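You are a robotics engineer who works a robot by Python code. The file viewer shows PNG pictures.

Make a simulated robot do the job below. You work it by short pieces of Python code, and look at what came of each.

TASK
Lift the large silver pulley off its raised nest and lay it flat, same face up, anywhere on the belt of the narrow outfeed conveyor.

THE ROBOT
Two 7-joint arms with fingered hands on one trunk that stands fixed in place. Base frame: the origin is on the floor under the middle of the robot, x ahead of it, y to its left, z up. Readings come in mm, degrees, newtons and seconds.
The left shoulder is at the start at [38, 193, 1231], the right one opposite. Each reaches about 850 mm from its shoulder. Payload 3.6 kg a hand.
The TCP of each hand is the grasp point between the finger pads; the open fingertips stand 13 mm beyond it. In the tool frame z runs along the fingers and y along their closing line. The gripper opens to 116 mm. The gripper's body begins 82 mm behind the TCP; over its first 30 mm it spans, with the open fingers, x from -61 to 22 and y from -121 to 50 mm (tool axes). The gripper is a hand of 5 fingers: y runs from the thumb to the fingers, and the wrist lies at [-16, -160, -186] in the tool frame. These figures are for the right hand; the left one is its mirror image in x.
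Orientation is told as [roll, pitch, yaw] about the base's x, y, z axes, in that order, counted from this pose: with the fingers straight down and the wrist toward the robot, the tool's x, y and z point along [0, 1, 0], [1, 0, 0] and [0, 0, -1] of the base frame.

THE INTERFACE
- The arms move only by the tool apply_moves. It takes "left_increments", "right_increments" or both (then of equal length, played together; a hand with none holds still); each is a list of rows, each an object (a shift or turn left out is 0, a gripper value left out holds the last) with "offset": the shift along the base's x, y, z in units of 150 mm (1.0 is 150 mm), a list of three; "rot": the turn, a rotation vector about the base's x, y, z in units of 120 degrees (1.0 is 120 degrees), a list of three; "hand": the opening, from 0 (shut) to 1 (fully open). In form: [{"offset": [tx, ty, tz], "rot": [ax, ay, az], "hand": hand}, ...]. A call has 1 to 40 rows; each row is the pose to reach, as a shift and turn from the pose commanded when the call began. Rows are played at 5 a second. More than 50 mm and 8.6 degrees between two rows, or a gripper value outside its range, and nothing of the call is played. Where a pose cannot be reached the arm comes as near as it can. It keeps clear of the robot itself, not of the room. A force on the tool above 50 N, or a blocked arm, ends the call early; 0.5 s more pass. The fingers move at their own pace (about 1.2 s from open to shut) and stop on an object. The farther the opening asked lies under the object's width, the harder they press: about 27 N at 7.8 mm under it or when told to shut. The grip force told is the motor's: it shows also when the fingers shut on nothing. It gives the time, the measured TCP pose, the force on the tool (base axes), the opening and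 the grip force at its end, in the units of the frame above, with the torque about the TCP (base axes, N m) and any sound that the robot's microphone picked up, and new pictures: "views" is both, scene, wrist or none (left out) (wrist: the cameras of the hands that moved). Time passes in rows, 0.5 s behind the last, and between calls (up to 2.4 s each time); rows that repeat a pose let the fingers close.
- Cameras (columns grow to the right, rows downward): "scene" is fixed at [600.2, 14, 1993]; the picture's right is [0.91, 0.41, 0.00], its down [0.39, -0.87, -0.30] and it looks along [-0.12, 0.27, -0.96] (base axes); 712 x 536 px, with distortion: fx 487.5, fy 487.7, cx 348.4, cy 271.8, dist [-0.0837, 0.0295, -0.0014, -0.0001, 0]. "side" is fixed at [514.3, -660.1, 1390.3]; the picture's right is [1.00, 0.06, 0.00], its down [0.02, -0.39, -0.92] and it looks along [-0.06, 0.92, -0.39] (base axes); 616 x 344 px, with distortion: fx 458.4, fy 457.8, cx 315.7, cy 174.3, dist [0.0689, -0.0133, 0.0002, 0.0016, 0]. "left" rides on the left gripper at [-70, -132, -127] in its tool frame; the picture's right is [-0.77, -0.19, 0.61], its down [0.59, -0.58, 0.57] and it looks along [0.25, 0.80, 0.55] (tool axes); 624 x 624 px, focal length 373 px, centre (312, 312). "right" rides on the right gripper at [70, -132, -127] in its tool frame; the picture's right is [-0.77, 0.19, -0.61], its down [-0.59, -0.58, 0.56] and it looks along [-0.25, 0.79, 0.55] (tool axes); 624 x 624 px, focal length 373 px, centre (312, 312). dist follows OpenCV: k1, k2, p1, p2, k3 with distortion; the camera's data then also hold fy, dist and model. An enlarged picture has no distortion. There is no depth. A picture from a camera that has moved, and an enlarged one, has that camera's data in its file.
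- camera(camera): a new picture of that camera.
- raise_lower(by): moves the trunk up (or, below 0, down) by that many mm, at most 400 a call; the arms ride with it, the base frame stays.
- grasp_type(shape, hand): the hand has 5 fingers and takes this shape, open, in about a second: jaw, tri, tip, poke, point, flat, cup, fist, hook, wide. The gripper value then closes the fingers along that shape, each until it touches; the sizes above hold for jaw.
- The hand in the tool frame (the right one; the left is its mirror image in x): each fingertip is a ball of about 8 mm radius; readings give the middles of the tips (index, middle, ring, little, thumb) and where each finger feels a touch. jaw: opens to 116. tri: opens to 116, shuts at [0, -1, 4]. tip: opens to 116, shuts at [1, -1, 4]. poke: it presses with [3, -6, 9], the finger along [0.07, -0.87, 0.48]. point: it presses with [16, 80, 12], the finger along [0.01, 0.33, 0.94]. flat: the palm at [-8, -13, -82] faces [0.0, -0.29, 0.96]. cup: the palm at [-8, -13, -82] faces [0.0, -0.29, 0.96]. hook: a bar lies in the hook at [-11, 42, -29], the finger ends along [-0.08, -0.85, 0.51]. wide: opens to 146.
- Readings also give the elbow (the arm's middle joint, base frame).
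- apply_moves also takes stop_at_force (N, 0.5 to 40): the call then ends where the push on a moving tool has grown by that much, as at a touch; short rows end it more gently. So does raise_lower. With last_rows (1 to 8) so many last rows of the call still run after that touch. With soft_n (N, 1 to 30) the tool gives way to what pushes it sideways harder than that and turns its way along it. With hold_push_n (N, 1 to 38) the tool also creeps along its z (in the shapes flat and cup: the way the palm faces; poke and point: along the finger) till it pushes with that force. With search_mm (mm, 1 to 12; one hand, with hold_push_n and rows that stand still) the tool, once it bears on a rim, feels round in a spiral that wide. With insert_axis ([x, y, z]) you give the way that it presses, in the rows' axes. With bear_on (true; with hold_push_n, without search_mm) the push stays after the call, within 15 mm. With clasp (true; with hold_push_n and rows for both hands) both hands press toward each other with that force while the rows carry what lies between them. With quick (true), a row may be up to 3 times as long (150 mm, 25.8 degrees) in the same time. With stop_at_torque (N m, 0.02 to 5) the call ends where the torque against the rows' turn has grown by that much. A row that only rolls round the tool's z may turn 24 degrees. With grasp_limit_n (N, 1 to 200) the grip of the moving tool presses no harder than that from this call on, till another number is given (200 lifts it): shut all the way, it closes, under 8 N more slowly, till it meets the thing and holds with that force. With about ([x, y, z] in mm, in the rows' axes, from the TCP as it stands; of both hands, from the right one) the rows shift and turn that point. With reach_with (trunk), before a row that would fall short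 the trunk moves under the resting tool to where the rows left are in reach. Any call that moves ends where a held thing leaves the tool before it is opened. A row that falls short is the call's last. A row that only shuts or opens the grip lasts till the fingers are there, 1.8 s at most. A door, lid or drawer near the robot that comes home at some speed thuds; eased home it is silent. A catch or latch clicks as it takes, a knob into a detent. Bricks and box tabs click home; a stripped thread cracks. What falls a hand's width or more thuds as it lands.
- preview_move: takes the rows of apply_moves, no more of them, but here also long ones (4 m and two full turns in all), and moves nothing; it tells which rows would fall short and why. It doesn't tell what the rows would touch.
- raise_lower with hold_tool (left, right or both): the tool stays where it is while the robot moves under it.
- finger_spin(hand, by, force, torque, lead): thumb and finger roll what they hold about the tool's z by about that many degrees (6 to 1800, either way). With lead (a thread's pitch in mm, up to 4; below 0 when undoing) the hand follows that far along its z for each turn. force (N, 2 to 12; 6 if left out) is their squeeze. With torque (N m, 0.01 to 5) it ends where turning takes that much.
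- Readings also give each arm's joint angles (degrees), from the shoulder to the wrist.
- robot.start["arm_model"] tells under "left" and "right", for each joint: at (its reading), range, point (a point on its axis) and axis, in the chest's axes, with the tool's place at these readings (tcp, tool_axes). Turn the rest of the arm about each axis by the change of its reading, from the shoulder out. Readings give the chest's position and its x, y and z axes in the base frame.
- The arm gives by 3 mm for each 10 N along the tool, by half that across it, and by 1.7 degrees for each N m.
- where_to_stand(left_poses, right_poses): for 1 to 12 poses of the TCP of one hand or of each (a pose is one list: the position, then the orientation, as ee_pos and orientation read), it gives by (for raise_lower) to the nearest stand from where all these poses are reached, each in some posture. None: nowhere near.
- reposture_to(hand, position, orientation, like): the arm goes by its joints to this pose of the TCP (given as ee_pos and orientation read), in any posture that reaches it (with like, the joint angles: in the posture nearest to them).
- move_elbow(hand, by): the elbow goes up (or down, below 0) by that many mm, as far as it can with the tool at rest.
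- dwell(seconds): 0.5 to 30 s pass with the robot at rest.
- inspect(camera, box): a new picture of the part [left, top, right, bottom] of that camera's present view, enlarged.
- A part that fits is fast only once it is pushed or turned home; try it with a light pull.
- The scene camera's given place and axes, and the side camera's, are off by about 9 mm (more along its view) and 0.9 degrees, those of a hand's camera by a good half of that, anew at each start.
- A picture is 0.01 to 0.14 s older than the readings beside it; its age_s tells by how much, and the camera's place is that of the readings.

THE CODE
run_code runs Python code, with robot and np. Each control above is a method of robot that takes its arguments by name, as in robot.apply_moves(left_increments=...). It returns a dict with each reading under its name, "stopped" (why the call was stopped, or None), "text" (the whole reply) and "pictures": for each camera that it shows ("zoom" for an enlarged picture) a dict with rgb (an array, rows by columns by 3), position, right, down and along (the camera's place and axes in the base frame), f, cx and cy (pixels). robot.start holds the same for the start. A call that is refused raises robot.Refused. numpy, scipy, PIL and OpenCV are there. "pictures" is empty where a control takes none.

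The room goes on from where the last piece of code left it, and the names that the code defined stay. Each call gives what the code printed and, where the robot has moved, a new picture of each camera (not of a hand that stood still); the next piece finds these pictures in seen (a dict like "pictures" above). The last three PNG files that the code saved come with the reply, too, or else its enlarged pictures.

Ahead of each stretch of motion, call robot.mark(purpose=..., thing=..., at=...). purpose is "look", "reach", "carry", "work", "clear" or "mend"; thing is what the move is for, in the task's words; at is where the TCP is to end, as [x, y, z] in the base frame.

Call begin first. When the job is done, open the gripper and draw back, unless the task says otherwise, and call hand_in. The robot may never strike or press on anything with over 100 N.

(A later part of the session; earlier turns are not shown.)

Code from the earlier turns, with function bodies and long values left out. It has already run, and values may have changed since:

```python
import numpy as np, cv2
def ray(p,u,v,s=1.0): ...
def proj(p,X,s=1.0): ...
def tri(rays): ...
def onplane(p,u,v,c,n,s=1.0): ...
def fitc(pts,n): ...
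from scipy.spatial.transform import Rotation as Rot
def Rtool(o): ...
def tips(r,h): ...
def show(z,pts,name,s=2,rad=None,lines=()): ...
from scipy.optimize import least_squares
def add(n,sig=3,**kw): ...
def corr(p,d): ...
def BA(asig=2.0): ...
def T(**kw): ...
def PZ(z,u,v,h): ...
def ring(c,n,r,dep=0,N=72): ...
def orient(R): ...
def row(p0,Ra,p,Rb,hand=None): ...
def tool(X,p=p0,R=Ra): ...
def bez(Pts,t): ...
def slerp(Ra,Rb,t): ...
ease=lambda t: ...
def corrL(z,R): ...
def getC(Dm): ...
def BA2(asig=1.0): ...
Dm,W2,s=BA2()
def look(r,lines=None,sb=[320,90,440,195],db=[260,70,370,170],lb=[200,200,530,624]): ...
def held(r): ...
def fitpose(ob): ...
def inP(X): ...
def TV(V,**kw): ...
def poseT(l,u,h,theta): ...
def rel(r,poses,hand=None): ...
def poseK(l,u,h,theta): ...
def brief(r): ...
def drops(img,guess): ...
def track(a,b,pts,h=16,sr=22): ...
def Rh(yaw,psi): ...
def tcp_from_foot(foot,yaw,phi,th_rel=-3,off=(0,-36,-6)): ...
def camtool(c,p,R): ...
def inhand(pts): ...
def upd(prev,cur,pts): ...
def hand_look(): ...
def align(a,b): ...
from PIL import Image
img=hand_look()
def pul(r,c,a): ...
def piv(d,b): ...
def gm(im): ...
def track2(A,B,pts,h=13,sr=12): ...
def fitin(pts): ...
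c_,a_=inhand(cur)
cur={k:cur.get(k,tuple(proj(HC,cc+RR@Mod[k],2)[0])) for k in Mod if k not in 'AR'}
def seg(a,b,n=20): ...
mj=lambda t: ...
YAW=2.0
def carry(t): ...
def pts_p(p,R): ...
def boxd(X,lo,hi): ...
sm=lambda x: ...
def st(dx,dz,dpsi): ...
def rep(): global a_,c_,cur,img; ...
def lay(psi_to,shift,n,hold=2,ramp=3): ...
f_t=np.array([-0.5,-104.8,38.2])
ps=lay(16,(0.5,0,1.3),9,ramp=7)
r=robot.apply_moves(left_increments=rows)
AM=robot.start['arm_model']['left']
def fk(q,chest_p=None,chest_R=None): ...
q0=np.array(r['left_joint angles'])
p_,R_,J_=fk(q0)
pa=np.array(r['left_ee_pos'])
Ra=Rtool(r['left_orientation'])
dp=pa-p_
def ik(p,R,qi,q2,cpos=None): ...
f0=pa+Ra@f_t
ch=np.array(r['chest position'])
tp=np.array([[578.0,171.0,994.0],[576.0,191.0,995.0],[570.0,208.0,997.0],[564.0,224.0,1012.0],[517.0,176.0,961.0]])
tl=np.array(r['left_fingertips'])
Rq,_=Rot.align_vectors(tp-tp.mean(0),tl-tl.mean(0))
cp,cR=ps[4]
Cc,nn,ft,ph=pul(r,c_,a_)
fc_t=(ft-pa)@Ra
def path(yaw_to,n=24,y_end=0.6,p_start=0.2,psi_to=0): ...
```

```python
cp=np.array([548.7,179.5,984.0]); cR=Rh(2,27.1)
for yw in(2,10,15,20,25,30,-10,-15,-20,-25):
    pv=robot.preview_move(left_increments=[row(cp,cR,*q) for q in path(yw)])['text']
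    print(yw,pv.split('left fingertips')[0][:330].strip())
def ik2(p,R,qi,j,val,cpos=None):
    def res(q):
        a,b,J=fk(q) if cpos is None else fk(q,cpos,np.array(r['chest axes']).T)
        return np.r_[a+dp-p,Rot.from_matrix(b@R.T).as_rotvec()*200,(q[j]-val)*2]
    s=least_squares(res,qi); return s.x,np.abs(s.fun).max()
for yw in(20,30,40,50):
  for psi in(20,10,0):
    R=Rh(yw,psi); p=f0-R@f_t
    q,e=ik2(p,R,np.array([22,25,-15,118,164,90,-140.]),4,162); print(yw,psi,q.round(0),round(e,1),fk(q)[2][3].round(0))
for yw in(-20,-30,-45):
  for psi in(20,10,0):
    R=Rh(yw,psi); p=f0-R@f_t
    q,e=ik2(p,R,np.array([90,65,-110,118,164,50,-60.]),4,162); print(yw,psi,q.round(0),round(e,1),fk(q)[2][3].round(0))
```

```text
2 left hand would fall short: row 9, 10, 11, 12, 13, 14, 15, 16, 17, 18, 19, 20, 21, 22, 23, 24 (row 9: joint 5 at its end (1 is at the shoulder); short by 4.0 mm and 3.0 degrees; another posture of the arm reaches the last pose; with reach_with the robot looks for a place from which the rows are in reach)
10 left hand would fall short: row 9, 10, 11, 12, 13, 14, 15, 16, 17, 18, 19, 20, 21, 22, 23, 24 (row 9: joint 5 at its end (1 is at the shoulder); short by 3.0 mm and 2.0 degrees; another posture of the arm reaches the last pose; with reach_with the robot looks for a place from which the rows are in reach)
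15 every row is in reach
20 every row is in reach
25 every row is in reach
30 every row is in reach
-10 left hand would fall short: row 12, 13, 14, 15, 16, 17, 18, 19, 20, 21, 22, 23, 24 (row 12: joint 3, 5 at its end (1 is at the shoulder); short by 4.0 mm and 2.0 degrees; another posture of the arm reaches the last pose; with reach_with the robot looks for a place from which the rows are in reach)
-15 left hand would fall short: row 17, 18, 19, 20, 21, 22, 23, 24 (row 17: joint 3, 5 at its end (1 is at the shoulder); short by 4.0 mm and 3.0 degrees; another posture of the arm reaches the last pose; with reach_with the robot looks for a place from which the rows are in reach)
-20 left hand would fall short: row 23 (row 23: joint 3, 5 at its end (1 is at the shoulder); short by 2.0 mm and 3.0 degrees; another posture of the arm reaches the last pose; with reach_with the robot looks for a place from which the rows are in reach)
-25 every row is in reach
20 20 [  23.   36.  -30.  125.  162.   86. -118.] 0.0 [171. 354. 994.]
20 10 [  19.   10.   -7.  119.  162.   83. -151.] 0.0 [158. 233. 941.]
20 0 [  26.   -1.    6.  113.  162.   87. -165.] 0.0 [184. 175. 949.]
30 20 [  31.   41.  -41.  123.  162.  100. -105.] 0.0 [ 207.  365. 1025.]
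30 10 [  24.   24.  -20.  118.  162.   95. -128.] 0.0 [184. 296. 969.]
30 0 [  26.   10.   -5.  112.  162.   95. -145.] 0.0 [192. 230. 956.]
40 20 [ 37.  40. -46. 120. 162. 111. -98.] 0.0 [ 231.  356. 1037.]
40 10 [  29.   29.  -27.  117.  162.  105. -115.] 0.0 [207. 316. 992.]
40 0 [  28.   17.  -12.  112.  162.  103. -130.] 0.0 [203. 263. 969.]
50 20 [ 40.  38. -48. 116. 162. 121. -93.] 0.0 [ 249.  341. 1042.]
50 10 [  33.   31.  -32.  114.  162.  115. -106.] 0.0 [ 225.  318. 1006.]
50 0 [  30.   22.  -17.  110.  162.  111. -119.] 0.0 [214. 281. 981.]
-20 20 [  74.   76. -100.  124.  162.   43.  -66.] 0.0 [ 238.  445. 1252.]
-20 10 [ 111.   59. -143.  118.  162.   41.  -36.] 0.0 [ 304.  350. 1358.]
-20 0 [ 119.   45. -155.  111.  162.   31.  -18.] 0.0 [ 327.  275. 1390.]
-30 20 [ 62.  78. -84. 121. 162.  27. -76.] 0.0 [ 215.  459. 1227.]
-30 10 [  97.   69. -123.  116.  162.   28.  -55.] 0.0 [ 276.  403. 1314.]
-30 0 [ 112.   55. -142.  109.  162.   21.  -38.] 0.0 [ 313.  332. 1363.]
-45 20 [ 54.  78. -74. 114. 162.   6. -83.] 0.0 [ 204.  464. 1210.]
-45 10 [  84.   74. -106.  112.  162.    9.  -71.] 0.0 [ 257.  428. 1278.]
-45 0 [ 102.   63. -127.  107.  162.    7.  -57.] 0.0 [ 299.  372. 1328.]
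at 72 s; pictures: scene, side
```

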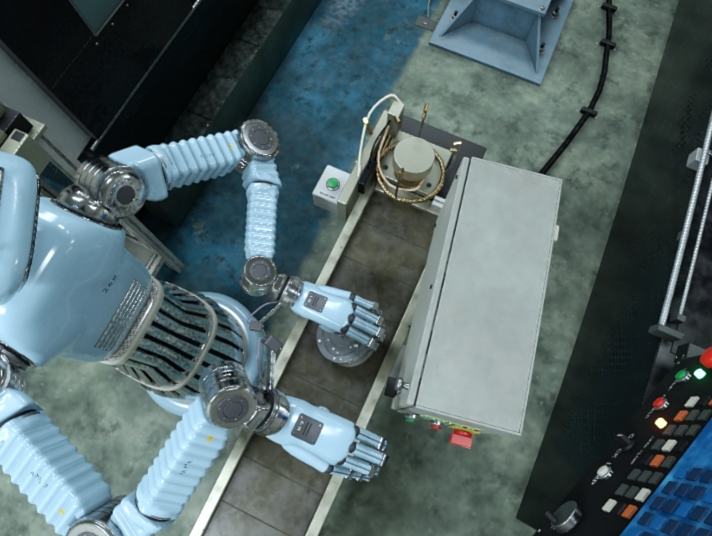

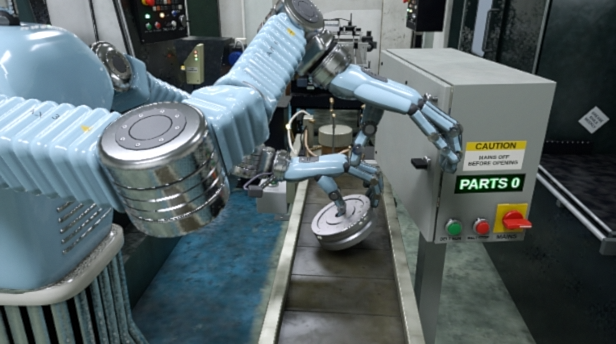

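```python
def lay2(dyaw,phi_to,shift,n,base=None,ylead=0.85,plag=0.15):
    p0,Rc=(cp,cR) if base is None else base
    A=Rc@a_; nrm=-A; u=np.array([0,0,1.])-nrm*nrm[2]; u/=np.linalg.norm(u)
    f0=p0+Rc@c_+39*A-65.1*u; ax=np.cross([0,0,1.],u); ax/=np.linalg.norm(ax); ph0=np.degrees(np.arccos(nrm[2])); out=[]
    for i in range(n):
        t=(i+1)/n
        Q=Rot.from_euler('z',dyaw*sm(t/ylead),degrees=True).as_matrix()@Rot.from_rotvec(ax*np.radians((ph0-phi_to)*sm((t-plag)/(1-plag)))).as_matrix()
        out.append((f0+np.array(shift)*t+Q@(p0-f0),Q@Rc))
    return out
pA=lay2(23,15,(0,0,0),14); pB=lay2(5,0,(0,0,0),10,base=pA[-1],plag=0)
for q in pA[::3]+[pA[-1],pB[-1]]: print(q[0].round(1),orient(q[1]).round(1),(q[0]+q[1]@c_).round(1),(q[1]@a_).round(3))
pv=robot.preview_move(left_increments=[row(cp,cR,*q) for q in pA+pB])['text']; print(pv)
assert pv.startswith('every row is in reach')
robot.mark(purpose='carry',thing='large silver pulley',at=pB[-1][0].tolist())
prev=img; prevpts=cur
r=robot.apply_moves(left_increments=[row(cp,cR,*q) for q in pA+[pA[-1]]*2])
cp,cR=pA[-1]
print([l for l in r['text'].split('\n') if 'reach' in l])
rep()
```

```text
[548.6 180.1 984. ] [  0.  -27.1   2.5] [513.1 177.1 966.6] [ 0.449  0.076 -0.89 ]
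[548.4 187.7 982.9] [ -0.1 -26.3   8.1] [513.2 181.2 966.1] [ 0.427  0.116 -0.897]
[549.6 200.5 977.9] [ -0.6 -22.7  16.8] [514.8 188.5 963.3] [ 0.352  0.154 -0.923]
[550.3 212.3 971.3] [ -1.2 -18.3  23.9] [516.2 195.7 959.7] [ 0.268  0.159 -0.95 ]
[552.  216.2 966.7] [ -1.5 -15.4  25.6] [518.  198.4 957. ] [ 0.223  0.14  -0.965]
[552.2 216.4 966.4] [ -1.5 -15.1  25.6] [518.2 198.5 956.8] [ 0.219  0.138 -0.966]
[558.6 231.2 940.6] [-3.3 -0.2 30.8] [525.3 209.7 941.3] [ 0.  0. -1.]
every row is in reach
left fingertips at the last pose, as now bent (base frame): [[589.0, 238.0, 937.0], [579.0, 256.0, 937.0], [566.0, 268.0, 940.0], [559.0, 283.0, 955.0], [526.0, 209.0, 935.0]]
[]
{'ee_pos': [552.8, 215.8, 967.0], 'orientation': [-1.4, -15.1, 25.9], 'ft_force': [2.8, 1.5, -6.0], 'mean force': [2.84, 1.5, -6.25], 'ft_torque': [-0.05, 0.05, 0.05], 'grip_width': 54.9, 'finger_force': 27.4, 'fingertips': [[-9.9, 30.2, 4.9], [10.1, 29.7, 3.4], [27.4, 24.8, -0.1], [44.5, 27.1, -16.4], [-0.8, -38.4, 5.9]], 'touch': [[-9.4, 25.2, 5.1], [9.2, 25.0, 4.2], [25.2, 19.6, 1.1], None, [-1.2, -30.5, 0.5]], 'joint angles': [23.3, 31.6, -25.8, 122.4, 163.5, 91.0, -120.8], 'elbow': [175.6, 334.3, 987.0]} None 75.7
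centre [ -1.1 -39.7   0.4] pitch/roll [0.3 2.4] thumb depth 4.9 finger depth 4.6 rms 0.4
13 pts
C [518.9 198.1 956.3] foot [472.9 172.1 901.2] phi 15.5
F tool [0.3 1.5 6.9] T tool [ 0.07 -0.01 -0.06] cmd-act [-0.6  0.6 -0.6]
at 76 s; pictures: scene, left, side, 238_zoom.png
```

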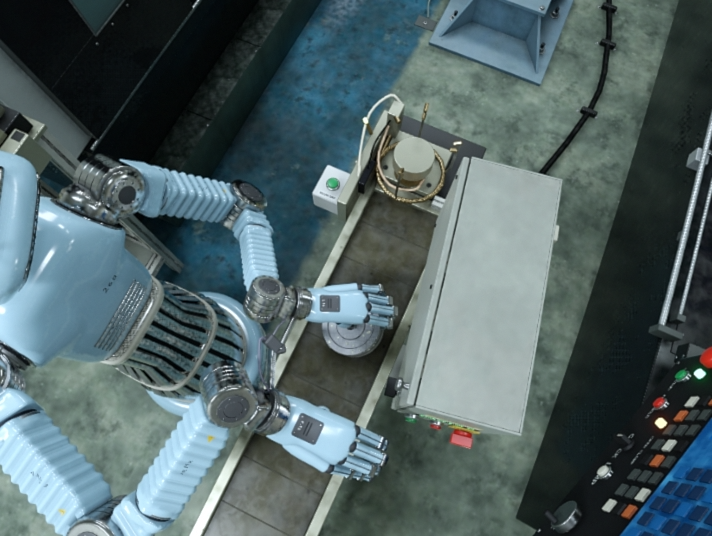

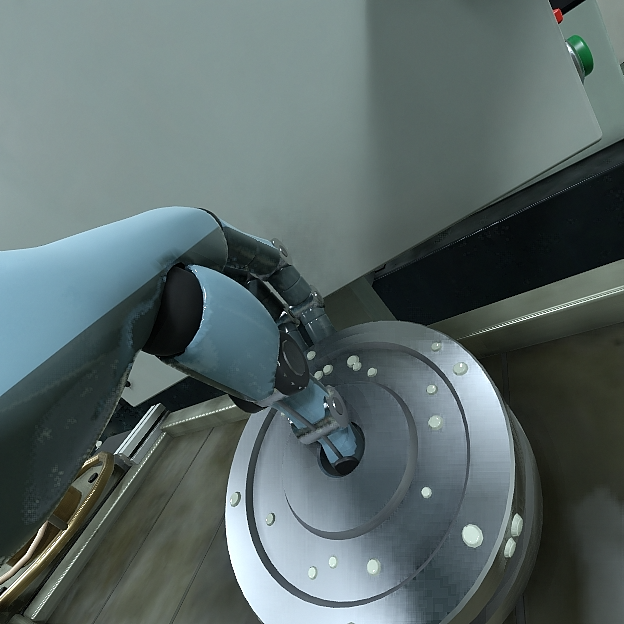

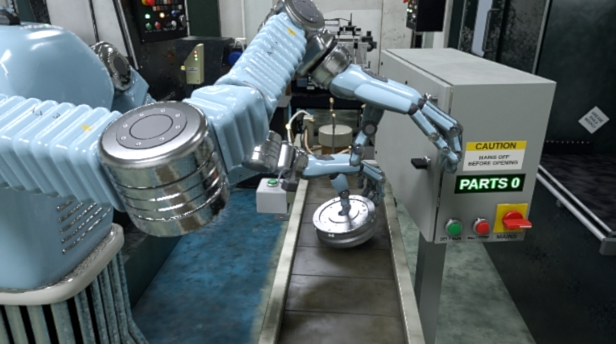

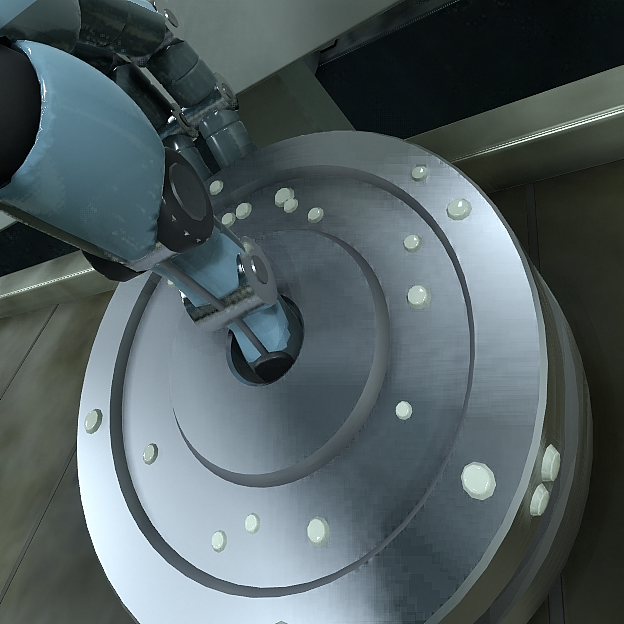

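```python
pB=lay2(5,-0.2,(0.4,0.2,-0.5),11,plag=0)
print(pB[-1][0].round(1),orient(pB[-1][1]).round(1))
rows=[row(cp,cR,*q) for q in pB+[pB[-1]]*2]
pv=robot.preview_move(left_increments=rows)['text']; print(pv)
assert pv.startswith('every row is in reach')
prev=img; prevpts=cur
r=robot.apply_moves(left_increments=rows)
cp,cR=pB[-1]
print([l for l in r['text'].split('\n') if 'reach' in l or 'sound' in l])
rep()
```

```text
[560.6 231.3 939. ] [-2.4  0.5 30.7]
every row is in reach
left fingertips at the last pose, as now bent (base frame): [[591.0, 239.0, 934.0], [581.0, 255.0, 935.0], [568.0, 267.0, 938.0], [561.0, 284.0, 954.0], [529.0, 211.0, 934.0]]
[]
{'ee_pos': [559.8, 231.5, 941.3], 'orientation': [-2.1, 0.7, 30.8], 'ft_force': [1.1, 0.4, -5.4], 'mean force': [0.69, 0.71, -5.32], 'ft_torque': [0.04, -0.01, -0.01], 'grip_width': 54.5, 'finger_force': 26.7, 'fingertips': [[-9.9, 30.2, 4.9], [10.1, 29.7, 3.4], [27.4, 24.8, -0.1], [44.5, 27.1, -16.4], [-0.8, -38.4, 5.9]], 'touch': [[-8.9, 25.4, 5.3], [8.4, 25.3, 3.3], [25.6, 19.9, 0.1], None, [-2.7, -29.6, 1.2]], 'joint angles': [25.2, 10.3, -3.5, 113.3, 163.5, 94.6, -144.3], 'elbow': [186.6, 234.8, 955.9]} None 78.3
centre [ -1.2 -39.7   0.7] pitch/roll [0.5 2.6] thumb depth 4.6 finger depth 4.4 rms 0.7
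16 pts
C [526.3 210.1 941.1] foot [579.6 172.5 901.5] phi 0.5
F tool [0.5 1.  5.3] T tool [-0.03  0.03  0.01] cmd-act [ 0.8 -0.2 -2.3]
at 78 s; pictures: scene, left, side, 242_zoom.png
```

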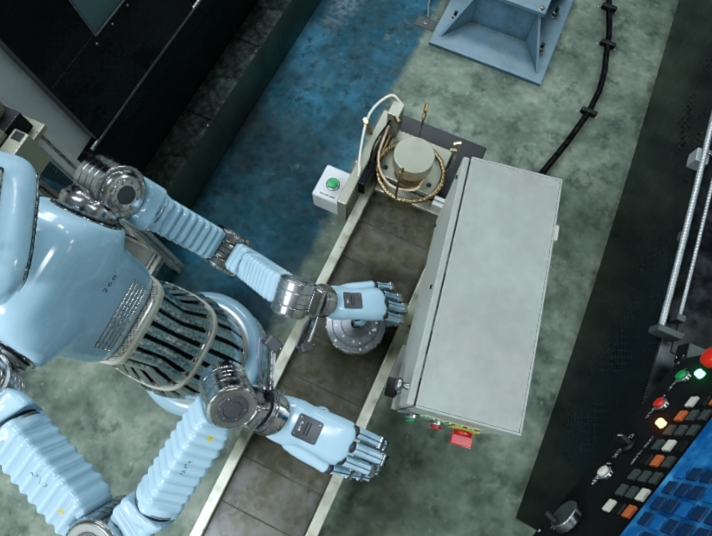

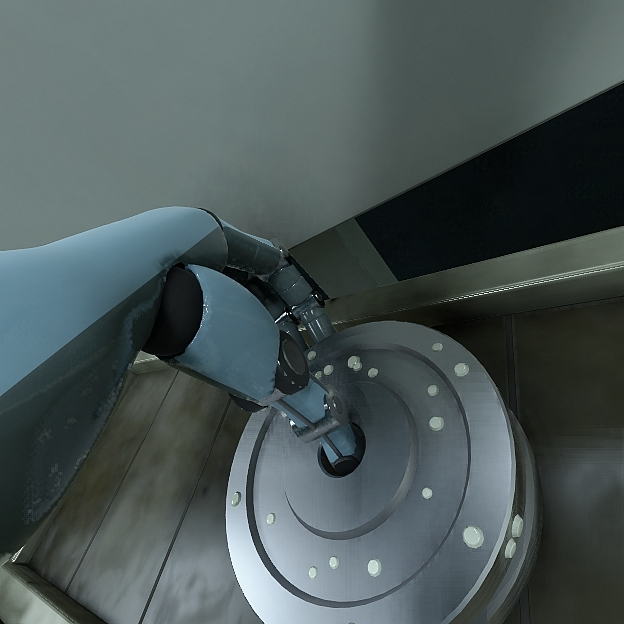

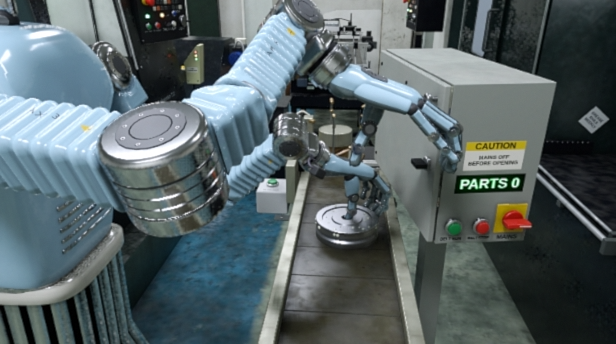

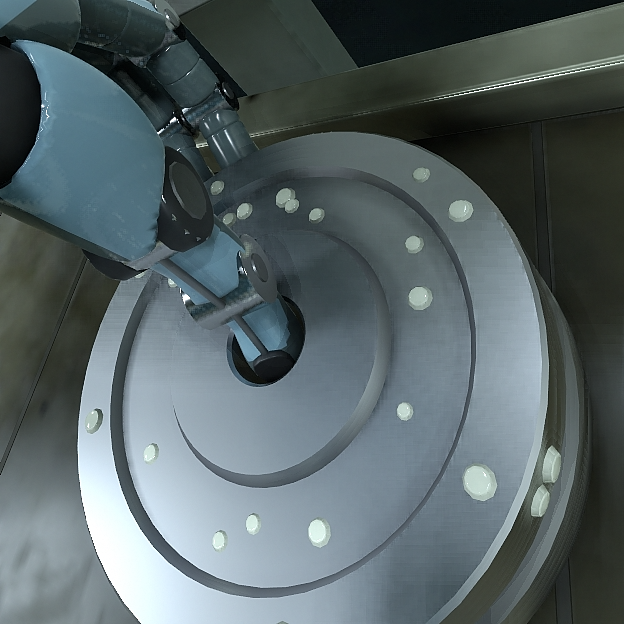

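```python
END=np.array([470,275,1075.]); REND=Rh(31,18)
rows=[row(cp,cR,cp+[0,0,-1.0],cR),row(cp,cR,cp+[0,0,-1.0],cR,0.53),row(cp,cR,cp+[0,0,-1.0],cR,0.53)]
for z in(2,7,14): rows.append(row(cp,cR,cp+[0,0,z],cR,0.53))
n=10; st_=cp+[0,0,14]
for i in range(n):
    t=(i+1)/n; s=0.35*t*(1-t)**2+sm(t)
    p=bez([st_,st_+[0,0,45],END+[35,-15,-25],END],s)
    rows.append(row(cp,cR,p,slerp(cR,REND,sm((t-0.1)/0.9)),float(0.53+0.47*sm((t-0.4)/0.5))))
pv=robot.preview_move(left_increments=rows)['text']; print(pv)
assert pv.startswith('every row is in reach')
robot.mark(purpose='clear',thing='large silver pulley',at=END.tolist())
r=robot.apply_moves(left_increments=rows)
cp,cR=END,REND
print(r['text'])
```

```text
left hand would fall short: row 16 (row 16: joint 4 at its end (1 is at the shoulder); short by 5.0 mm and 1.0 degrees; another posture of the arm reaches the last pose; with reach_with the robot looks for a place from which the rows are in reach)
left fingertips at the last pose, as now bent (base frame): [[500.0, 283.0, 1080.0], [490.0, 299.0, 1081.0], [477.0, 310.0, 1083.0], [465.0, 323.0, 1100.0], [441.0, 256.0, 1058.0]]
Traceback (most recent call last):
  File "code76", line 10, in <module>
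    assert pv.startswith('every row is in reach')
           ~~~~~~~~~~~~~^^^^^^^^^^^^^^^^^^^^^^^^^
AssertionError
at 78 s; pictures: scene, side
```

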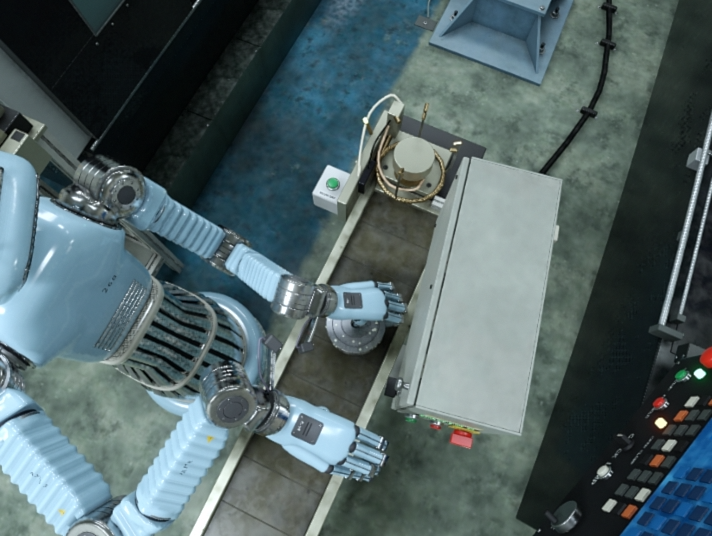

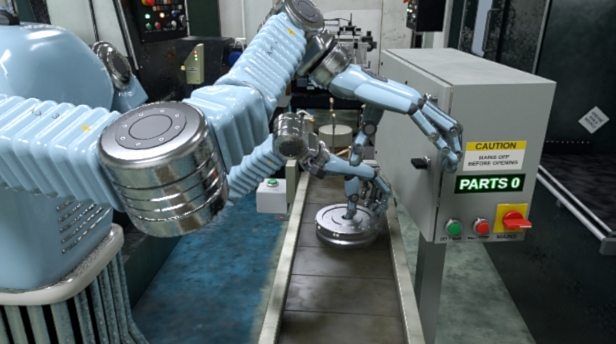

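```python
END=np.array([500,300,1070.]); REND=Rh(31,20)
rows=[row(cp,cR,cp+[0,0,-1.0],cR),row(cp,cR,cp+[0,0,-1.0],cR,0.53),row(cp,cR,cp+[0,0,-1.0],cR,0.53)]
for z in(2,7,14): rows.append(row(cp,cR,cp+[0,0,z],cR,0.53))
n=10; st_=cp+[0,0,14]
for i in range(n):
    t=(i+1)/n; s=0.35*t*(1-t)**2+sm(t)
    p=bez([st_,st_+[0,0,40],END+[15,-35,-30],END],s); R=slerp(cR,REND,sm((t-0.1)/0.9)); h=float(0.53+0.47*sm((t-0.4)/0.5))
    K=p+np.array([[-24,20+65*h,-30],[45,20+65*h,-30],[-24,50,-112],[61,50,-112]])@R.T
    print(p.round(0),round(h,2),'door gap',(598+(475-K[:,1])*0.187-K[:,0]).min().round(0))
    rows.append(row(cp,cR,p,R,h))
pv=robot.preview_move(left_increments=rows)['text']; print(pv)
assert pv.startswith('every row is in reach')
robot.mark(purpose='clear',thing='large silver pulley',at=END.tolist())
r=robot.apply_moves(left_increments=rows)
cp,cR=END,REND
print(r['text'])
```

```text
[560. 232. 960.] 0.53 door gap 23.0
[558. 233. 971.] 0.53 door gap 25.0
[552. 238. 986.] 0.53 door gap 31.0
[ 543.  246. 1003.] 0.53 door gap 40.0
[ 532.  256. 1021.] 0.58 door gap 48.0
[ 521.  268. 1037.] 0.7 door gap 52.0
[ 512.  280. 1051.] 0.83 door gap 53.0
[ 505.  290. 1061.] 0.95 door gap 53.0
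[ 501.  297. 1068.] 1.0 door gap 55.0
[ 500.  300. 1070.] 1.0 door gap 56.0
every row is in reach
left fingertips at the last pose, as now bent (base frame): [[530.0, 308.0, 1076.0], [520.0, 324.0, 1077.0], [506.0, 335.0, 1079.0], [494.0, 348.0, 1096.0], [472.0, 282.0, 1052.0]]
clock: 83.0
left_ee_pos: [502.0, 300.5, 1070.3]
left_orientation: [0.3, -20.0, 31.0]
left_ft_force: [-0.6, -0.5, -0.1]
left_ft_torque: [0.01, 0.0, -0.03]
left_grip_width: 115.7
left_finger_force: 0.0
left_shape: jaw
left_fingertips: [[-8.7, 64.6, 4.9], [8.5, 65.0, 5.3], [27.7, 66.8, -0.5], [44.0, 65.0, -20.1], [0.7, -67.4, 3.7]]
left_joint angles: [19.8, 19.6, -0.2, 139.0, 160.4, 97.7, -151.3]
left_elbow: [162.0, 289.8, 958.5]
right_ee_pos: [599.0, -8.9, 1152.4]
right_orientation: [-0.1, 0.1, 0.0]
right_ft_force: [-1.2, 0.0, 0.0]
right_ft_torque: [0.0, -0.03, 0.03]
right_grip_width: 115.8
right_finger_force: 0.1
right_shape: jaw
right_fingertips: [[9.0, 65.9, 5.1], [-10.4, 65.9, 4.7], [-28.2, 65.4, 0.4], [-44.6, 65.9, -18.8], [0.5, -66.7, 4.0]]
right_joint angles: [83.0, 39.2, -50.0, 102.4, 44.0, -95.6, 67.7]
right_elbow: [356.9, -284.7, 1238.7]
left joints allow a turn about the tool's z of: [0.0, -320.0]
trunk travel left (down, up): [-425.0, 337.0]
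chest position: [19.0, 0.2, 1232.1]
chest axes: [[0.9979, 0.0, -0.0644], [0.0, 1.0, -0.0001], [0.0644, 0.0001, 0.9979]]
at 83 s; pictures: scene, left, side
```

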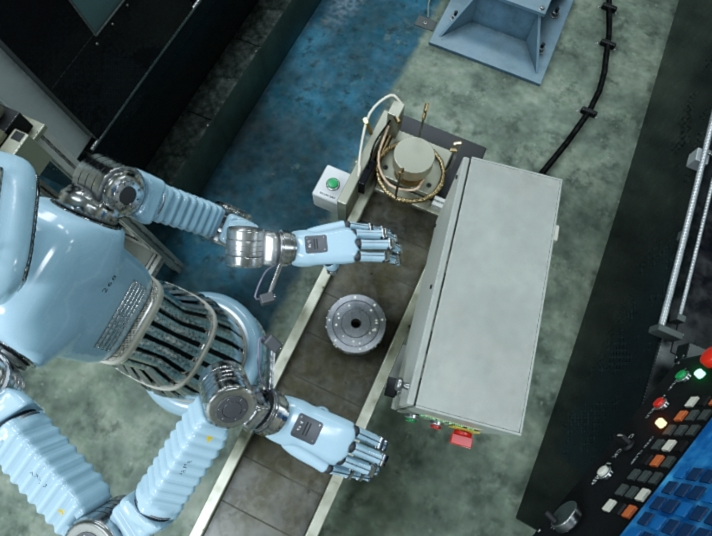

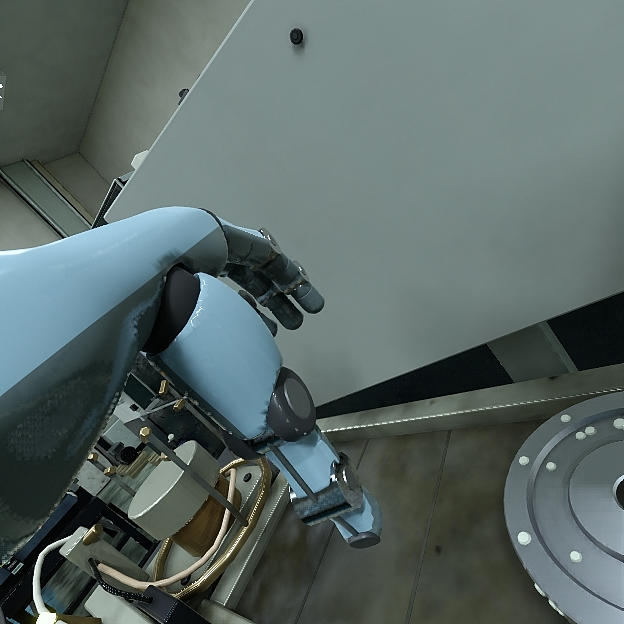

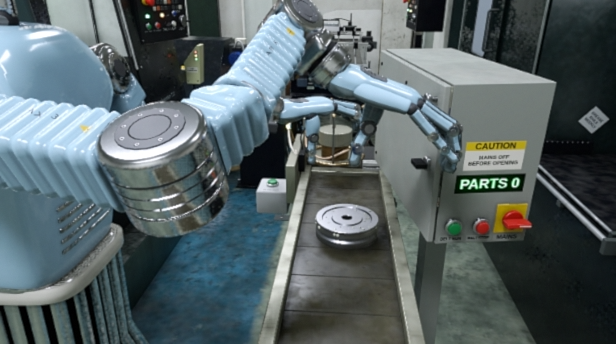

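```python
Z=np.array([0,0,1.]); Cf=np.array([527,209,938.])
L=[(ring(Cf,Z,65.6,0),'red'),(ring(Cf,Z,65.6,39),'yellow')]
S=corr(robot.inspect(camera='scene',box=[295,270,425,380])['pictures']['zoom'],Dm[0])
D=corr(robot.inspect(camera='side',box=[280,175,420,275])['pictures']['zoom'],Dm[1])
show(S,np.zeros((0,3)),'t1.png',s=2,rad=8,lines=L); show(D,np.zeros((0,3)),'t2.png',s=2,rad=8,lines=L)
Image.fromarray(robot.inspect(camera='scene',box=[300,80,480,230])['pictures']['zoom']['rgb']).save('t3.png')
```

```text
at 83 s; pictures: t1.png, t2.png, t3.png
```

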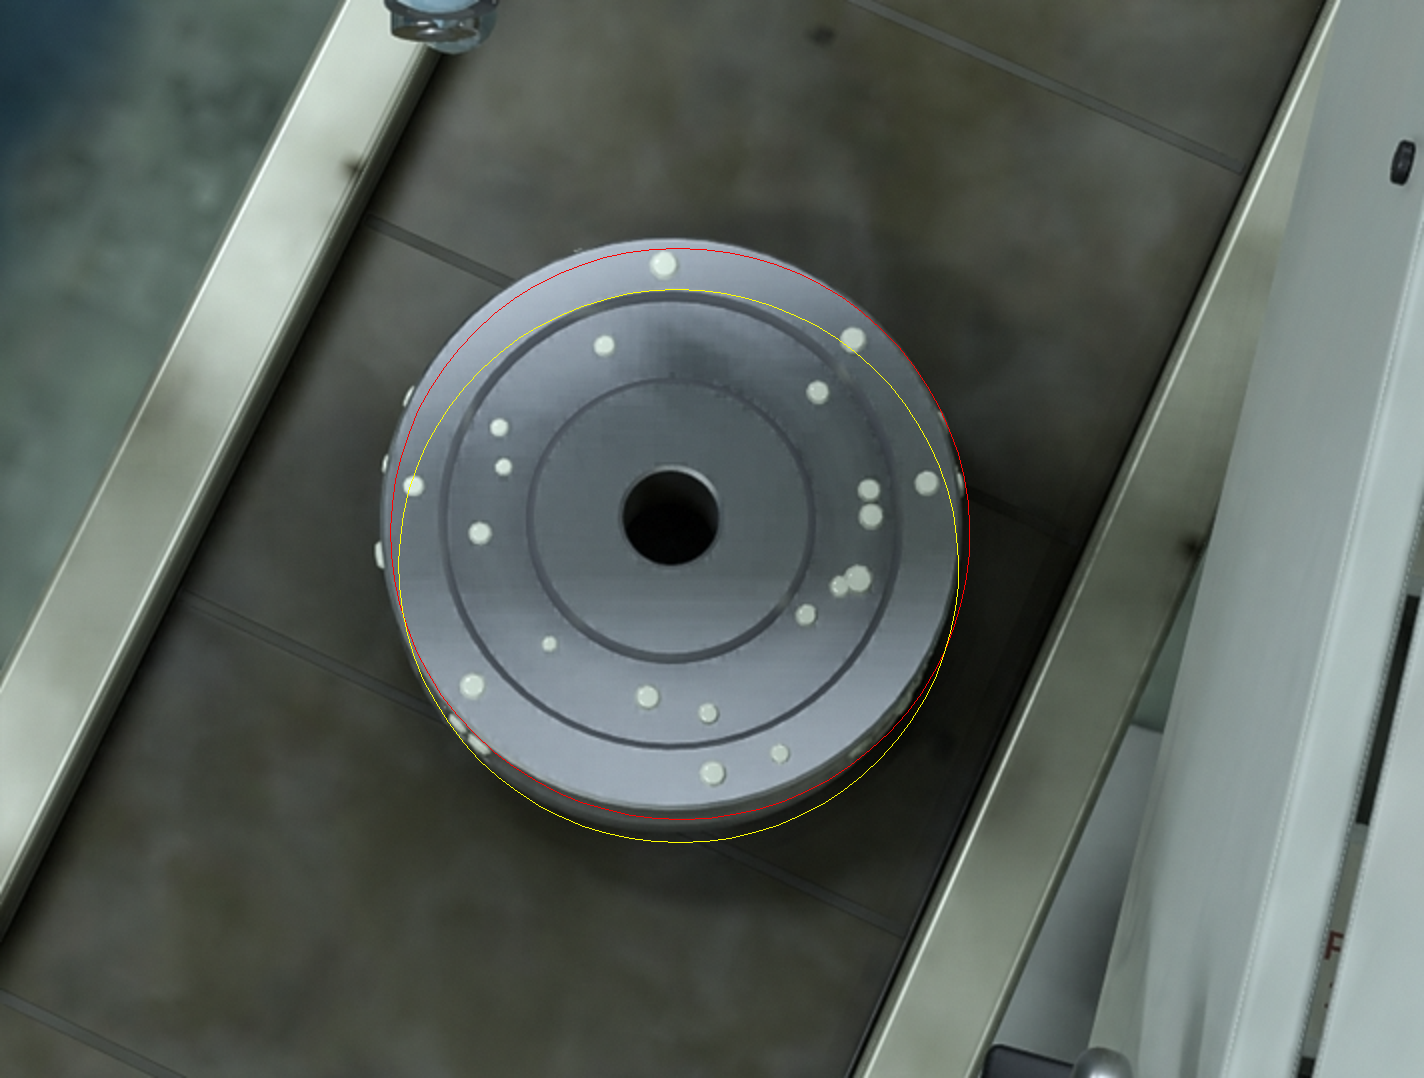

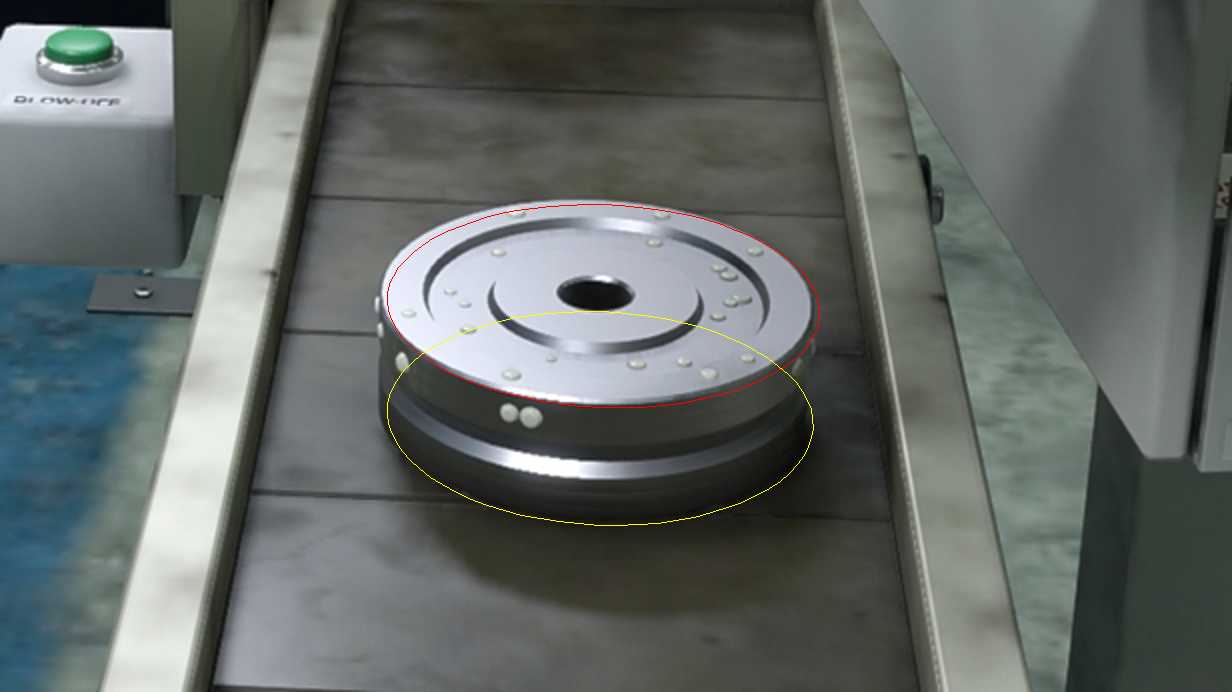

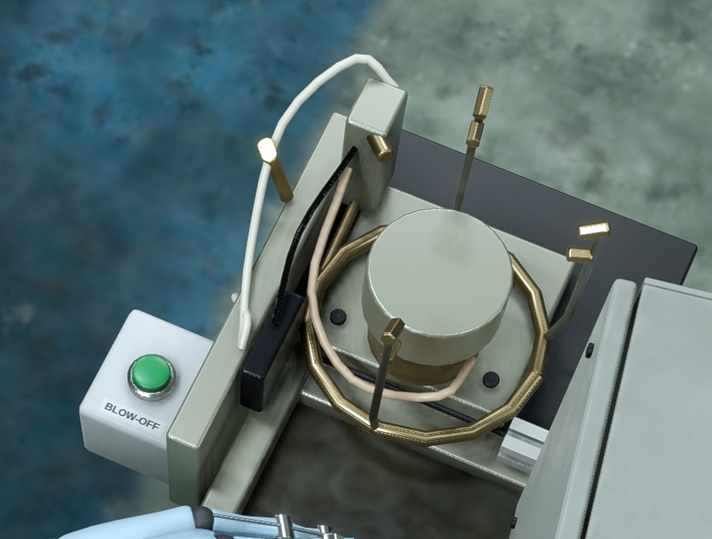

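Request:
hand_in()

```text
Handed in.
```

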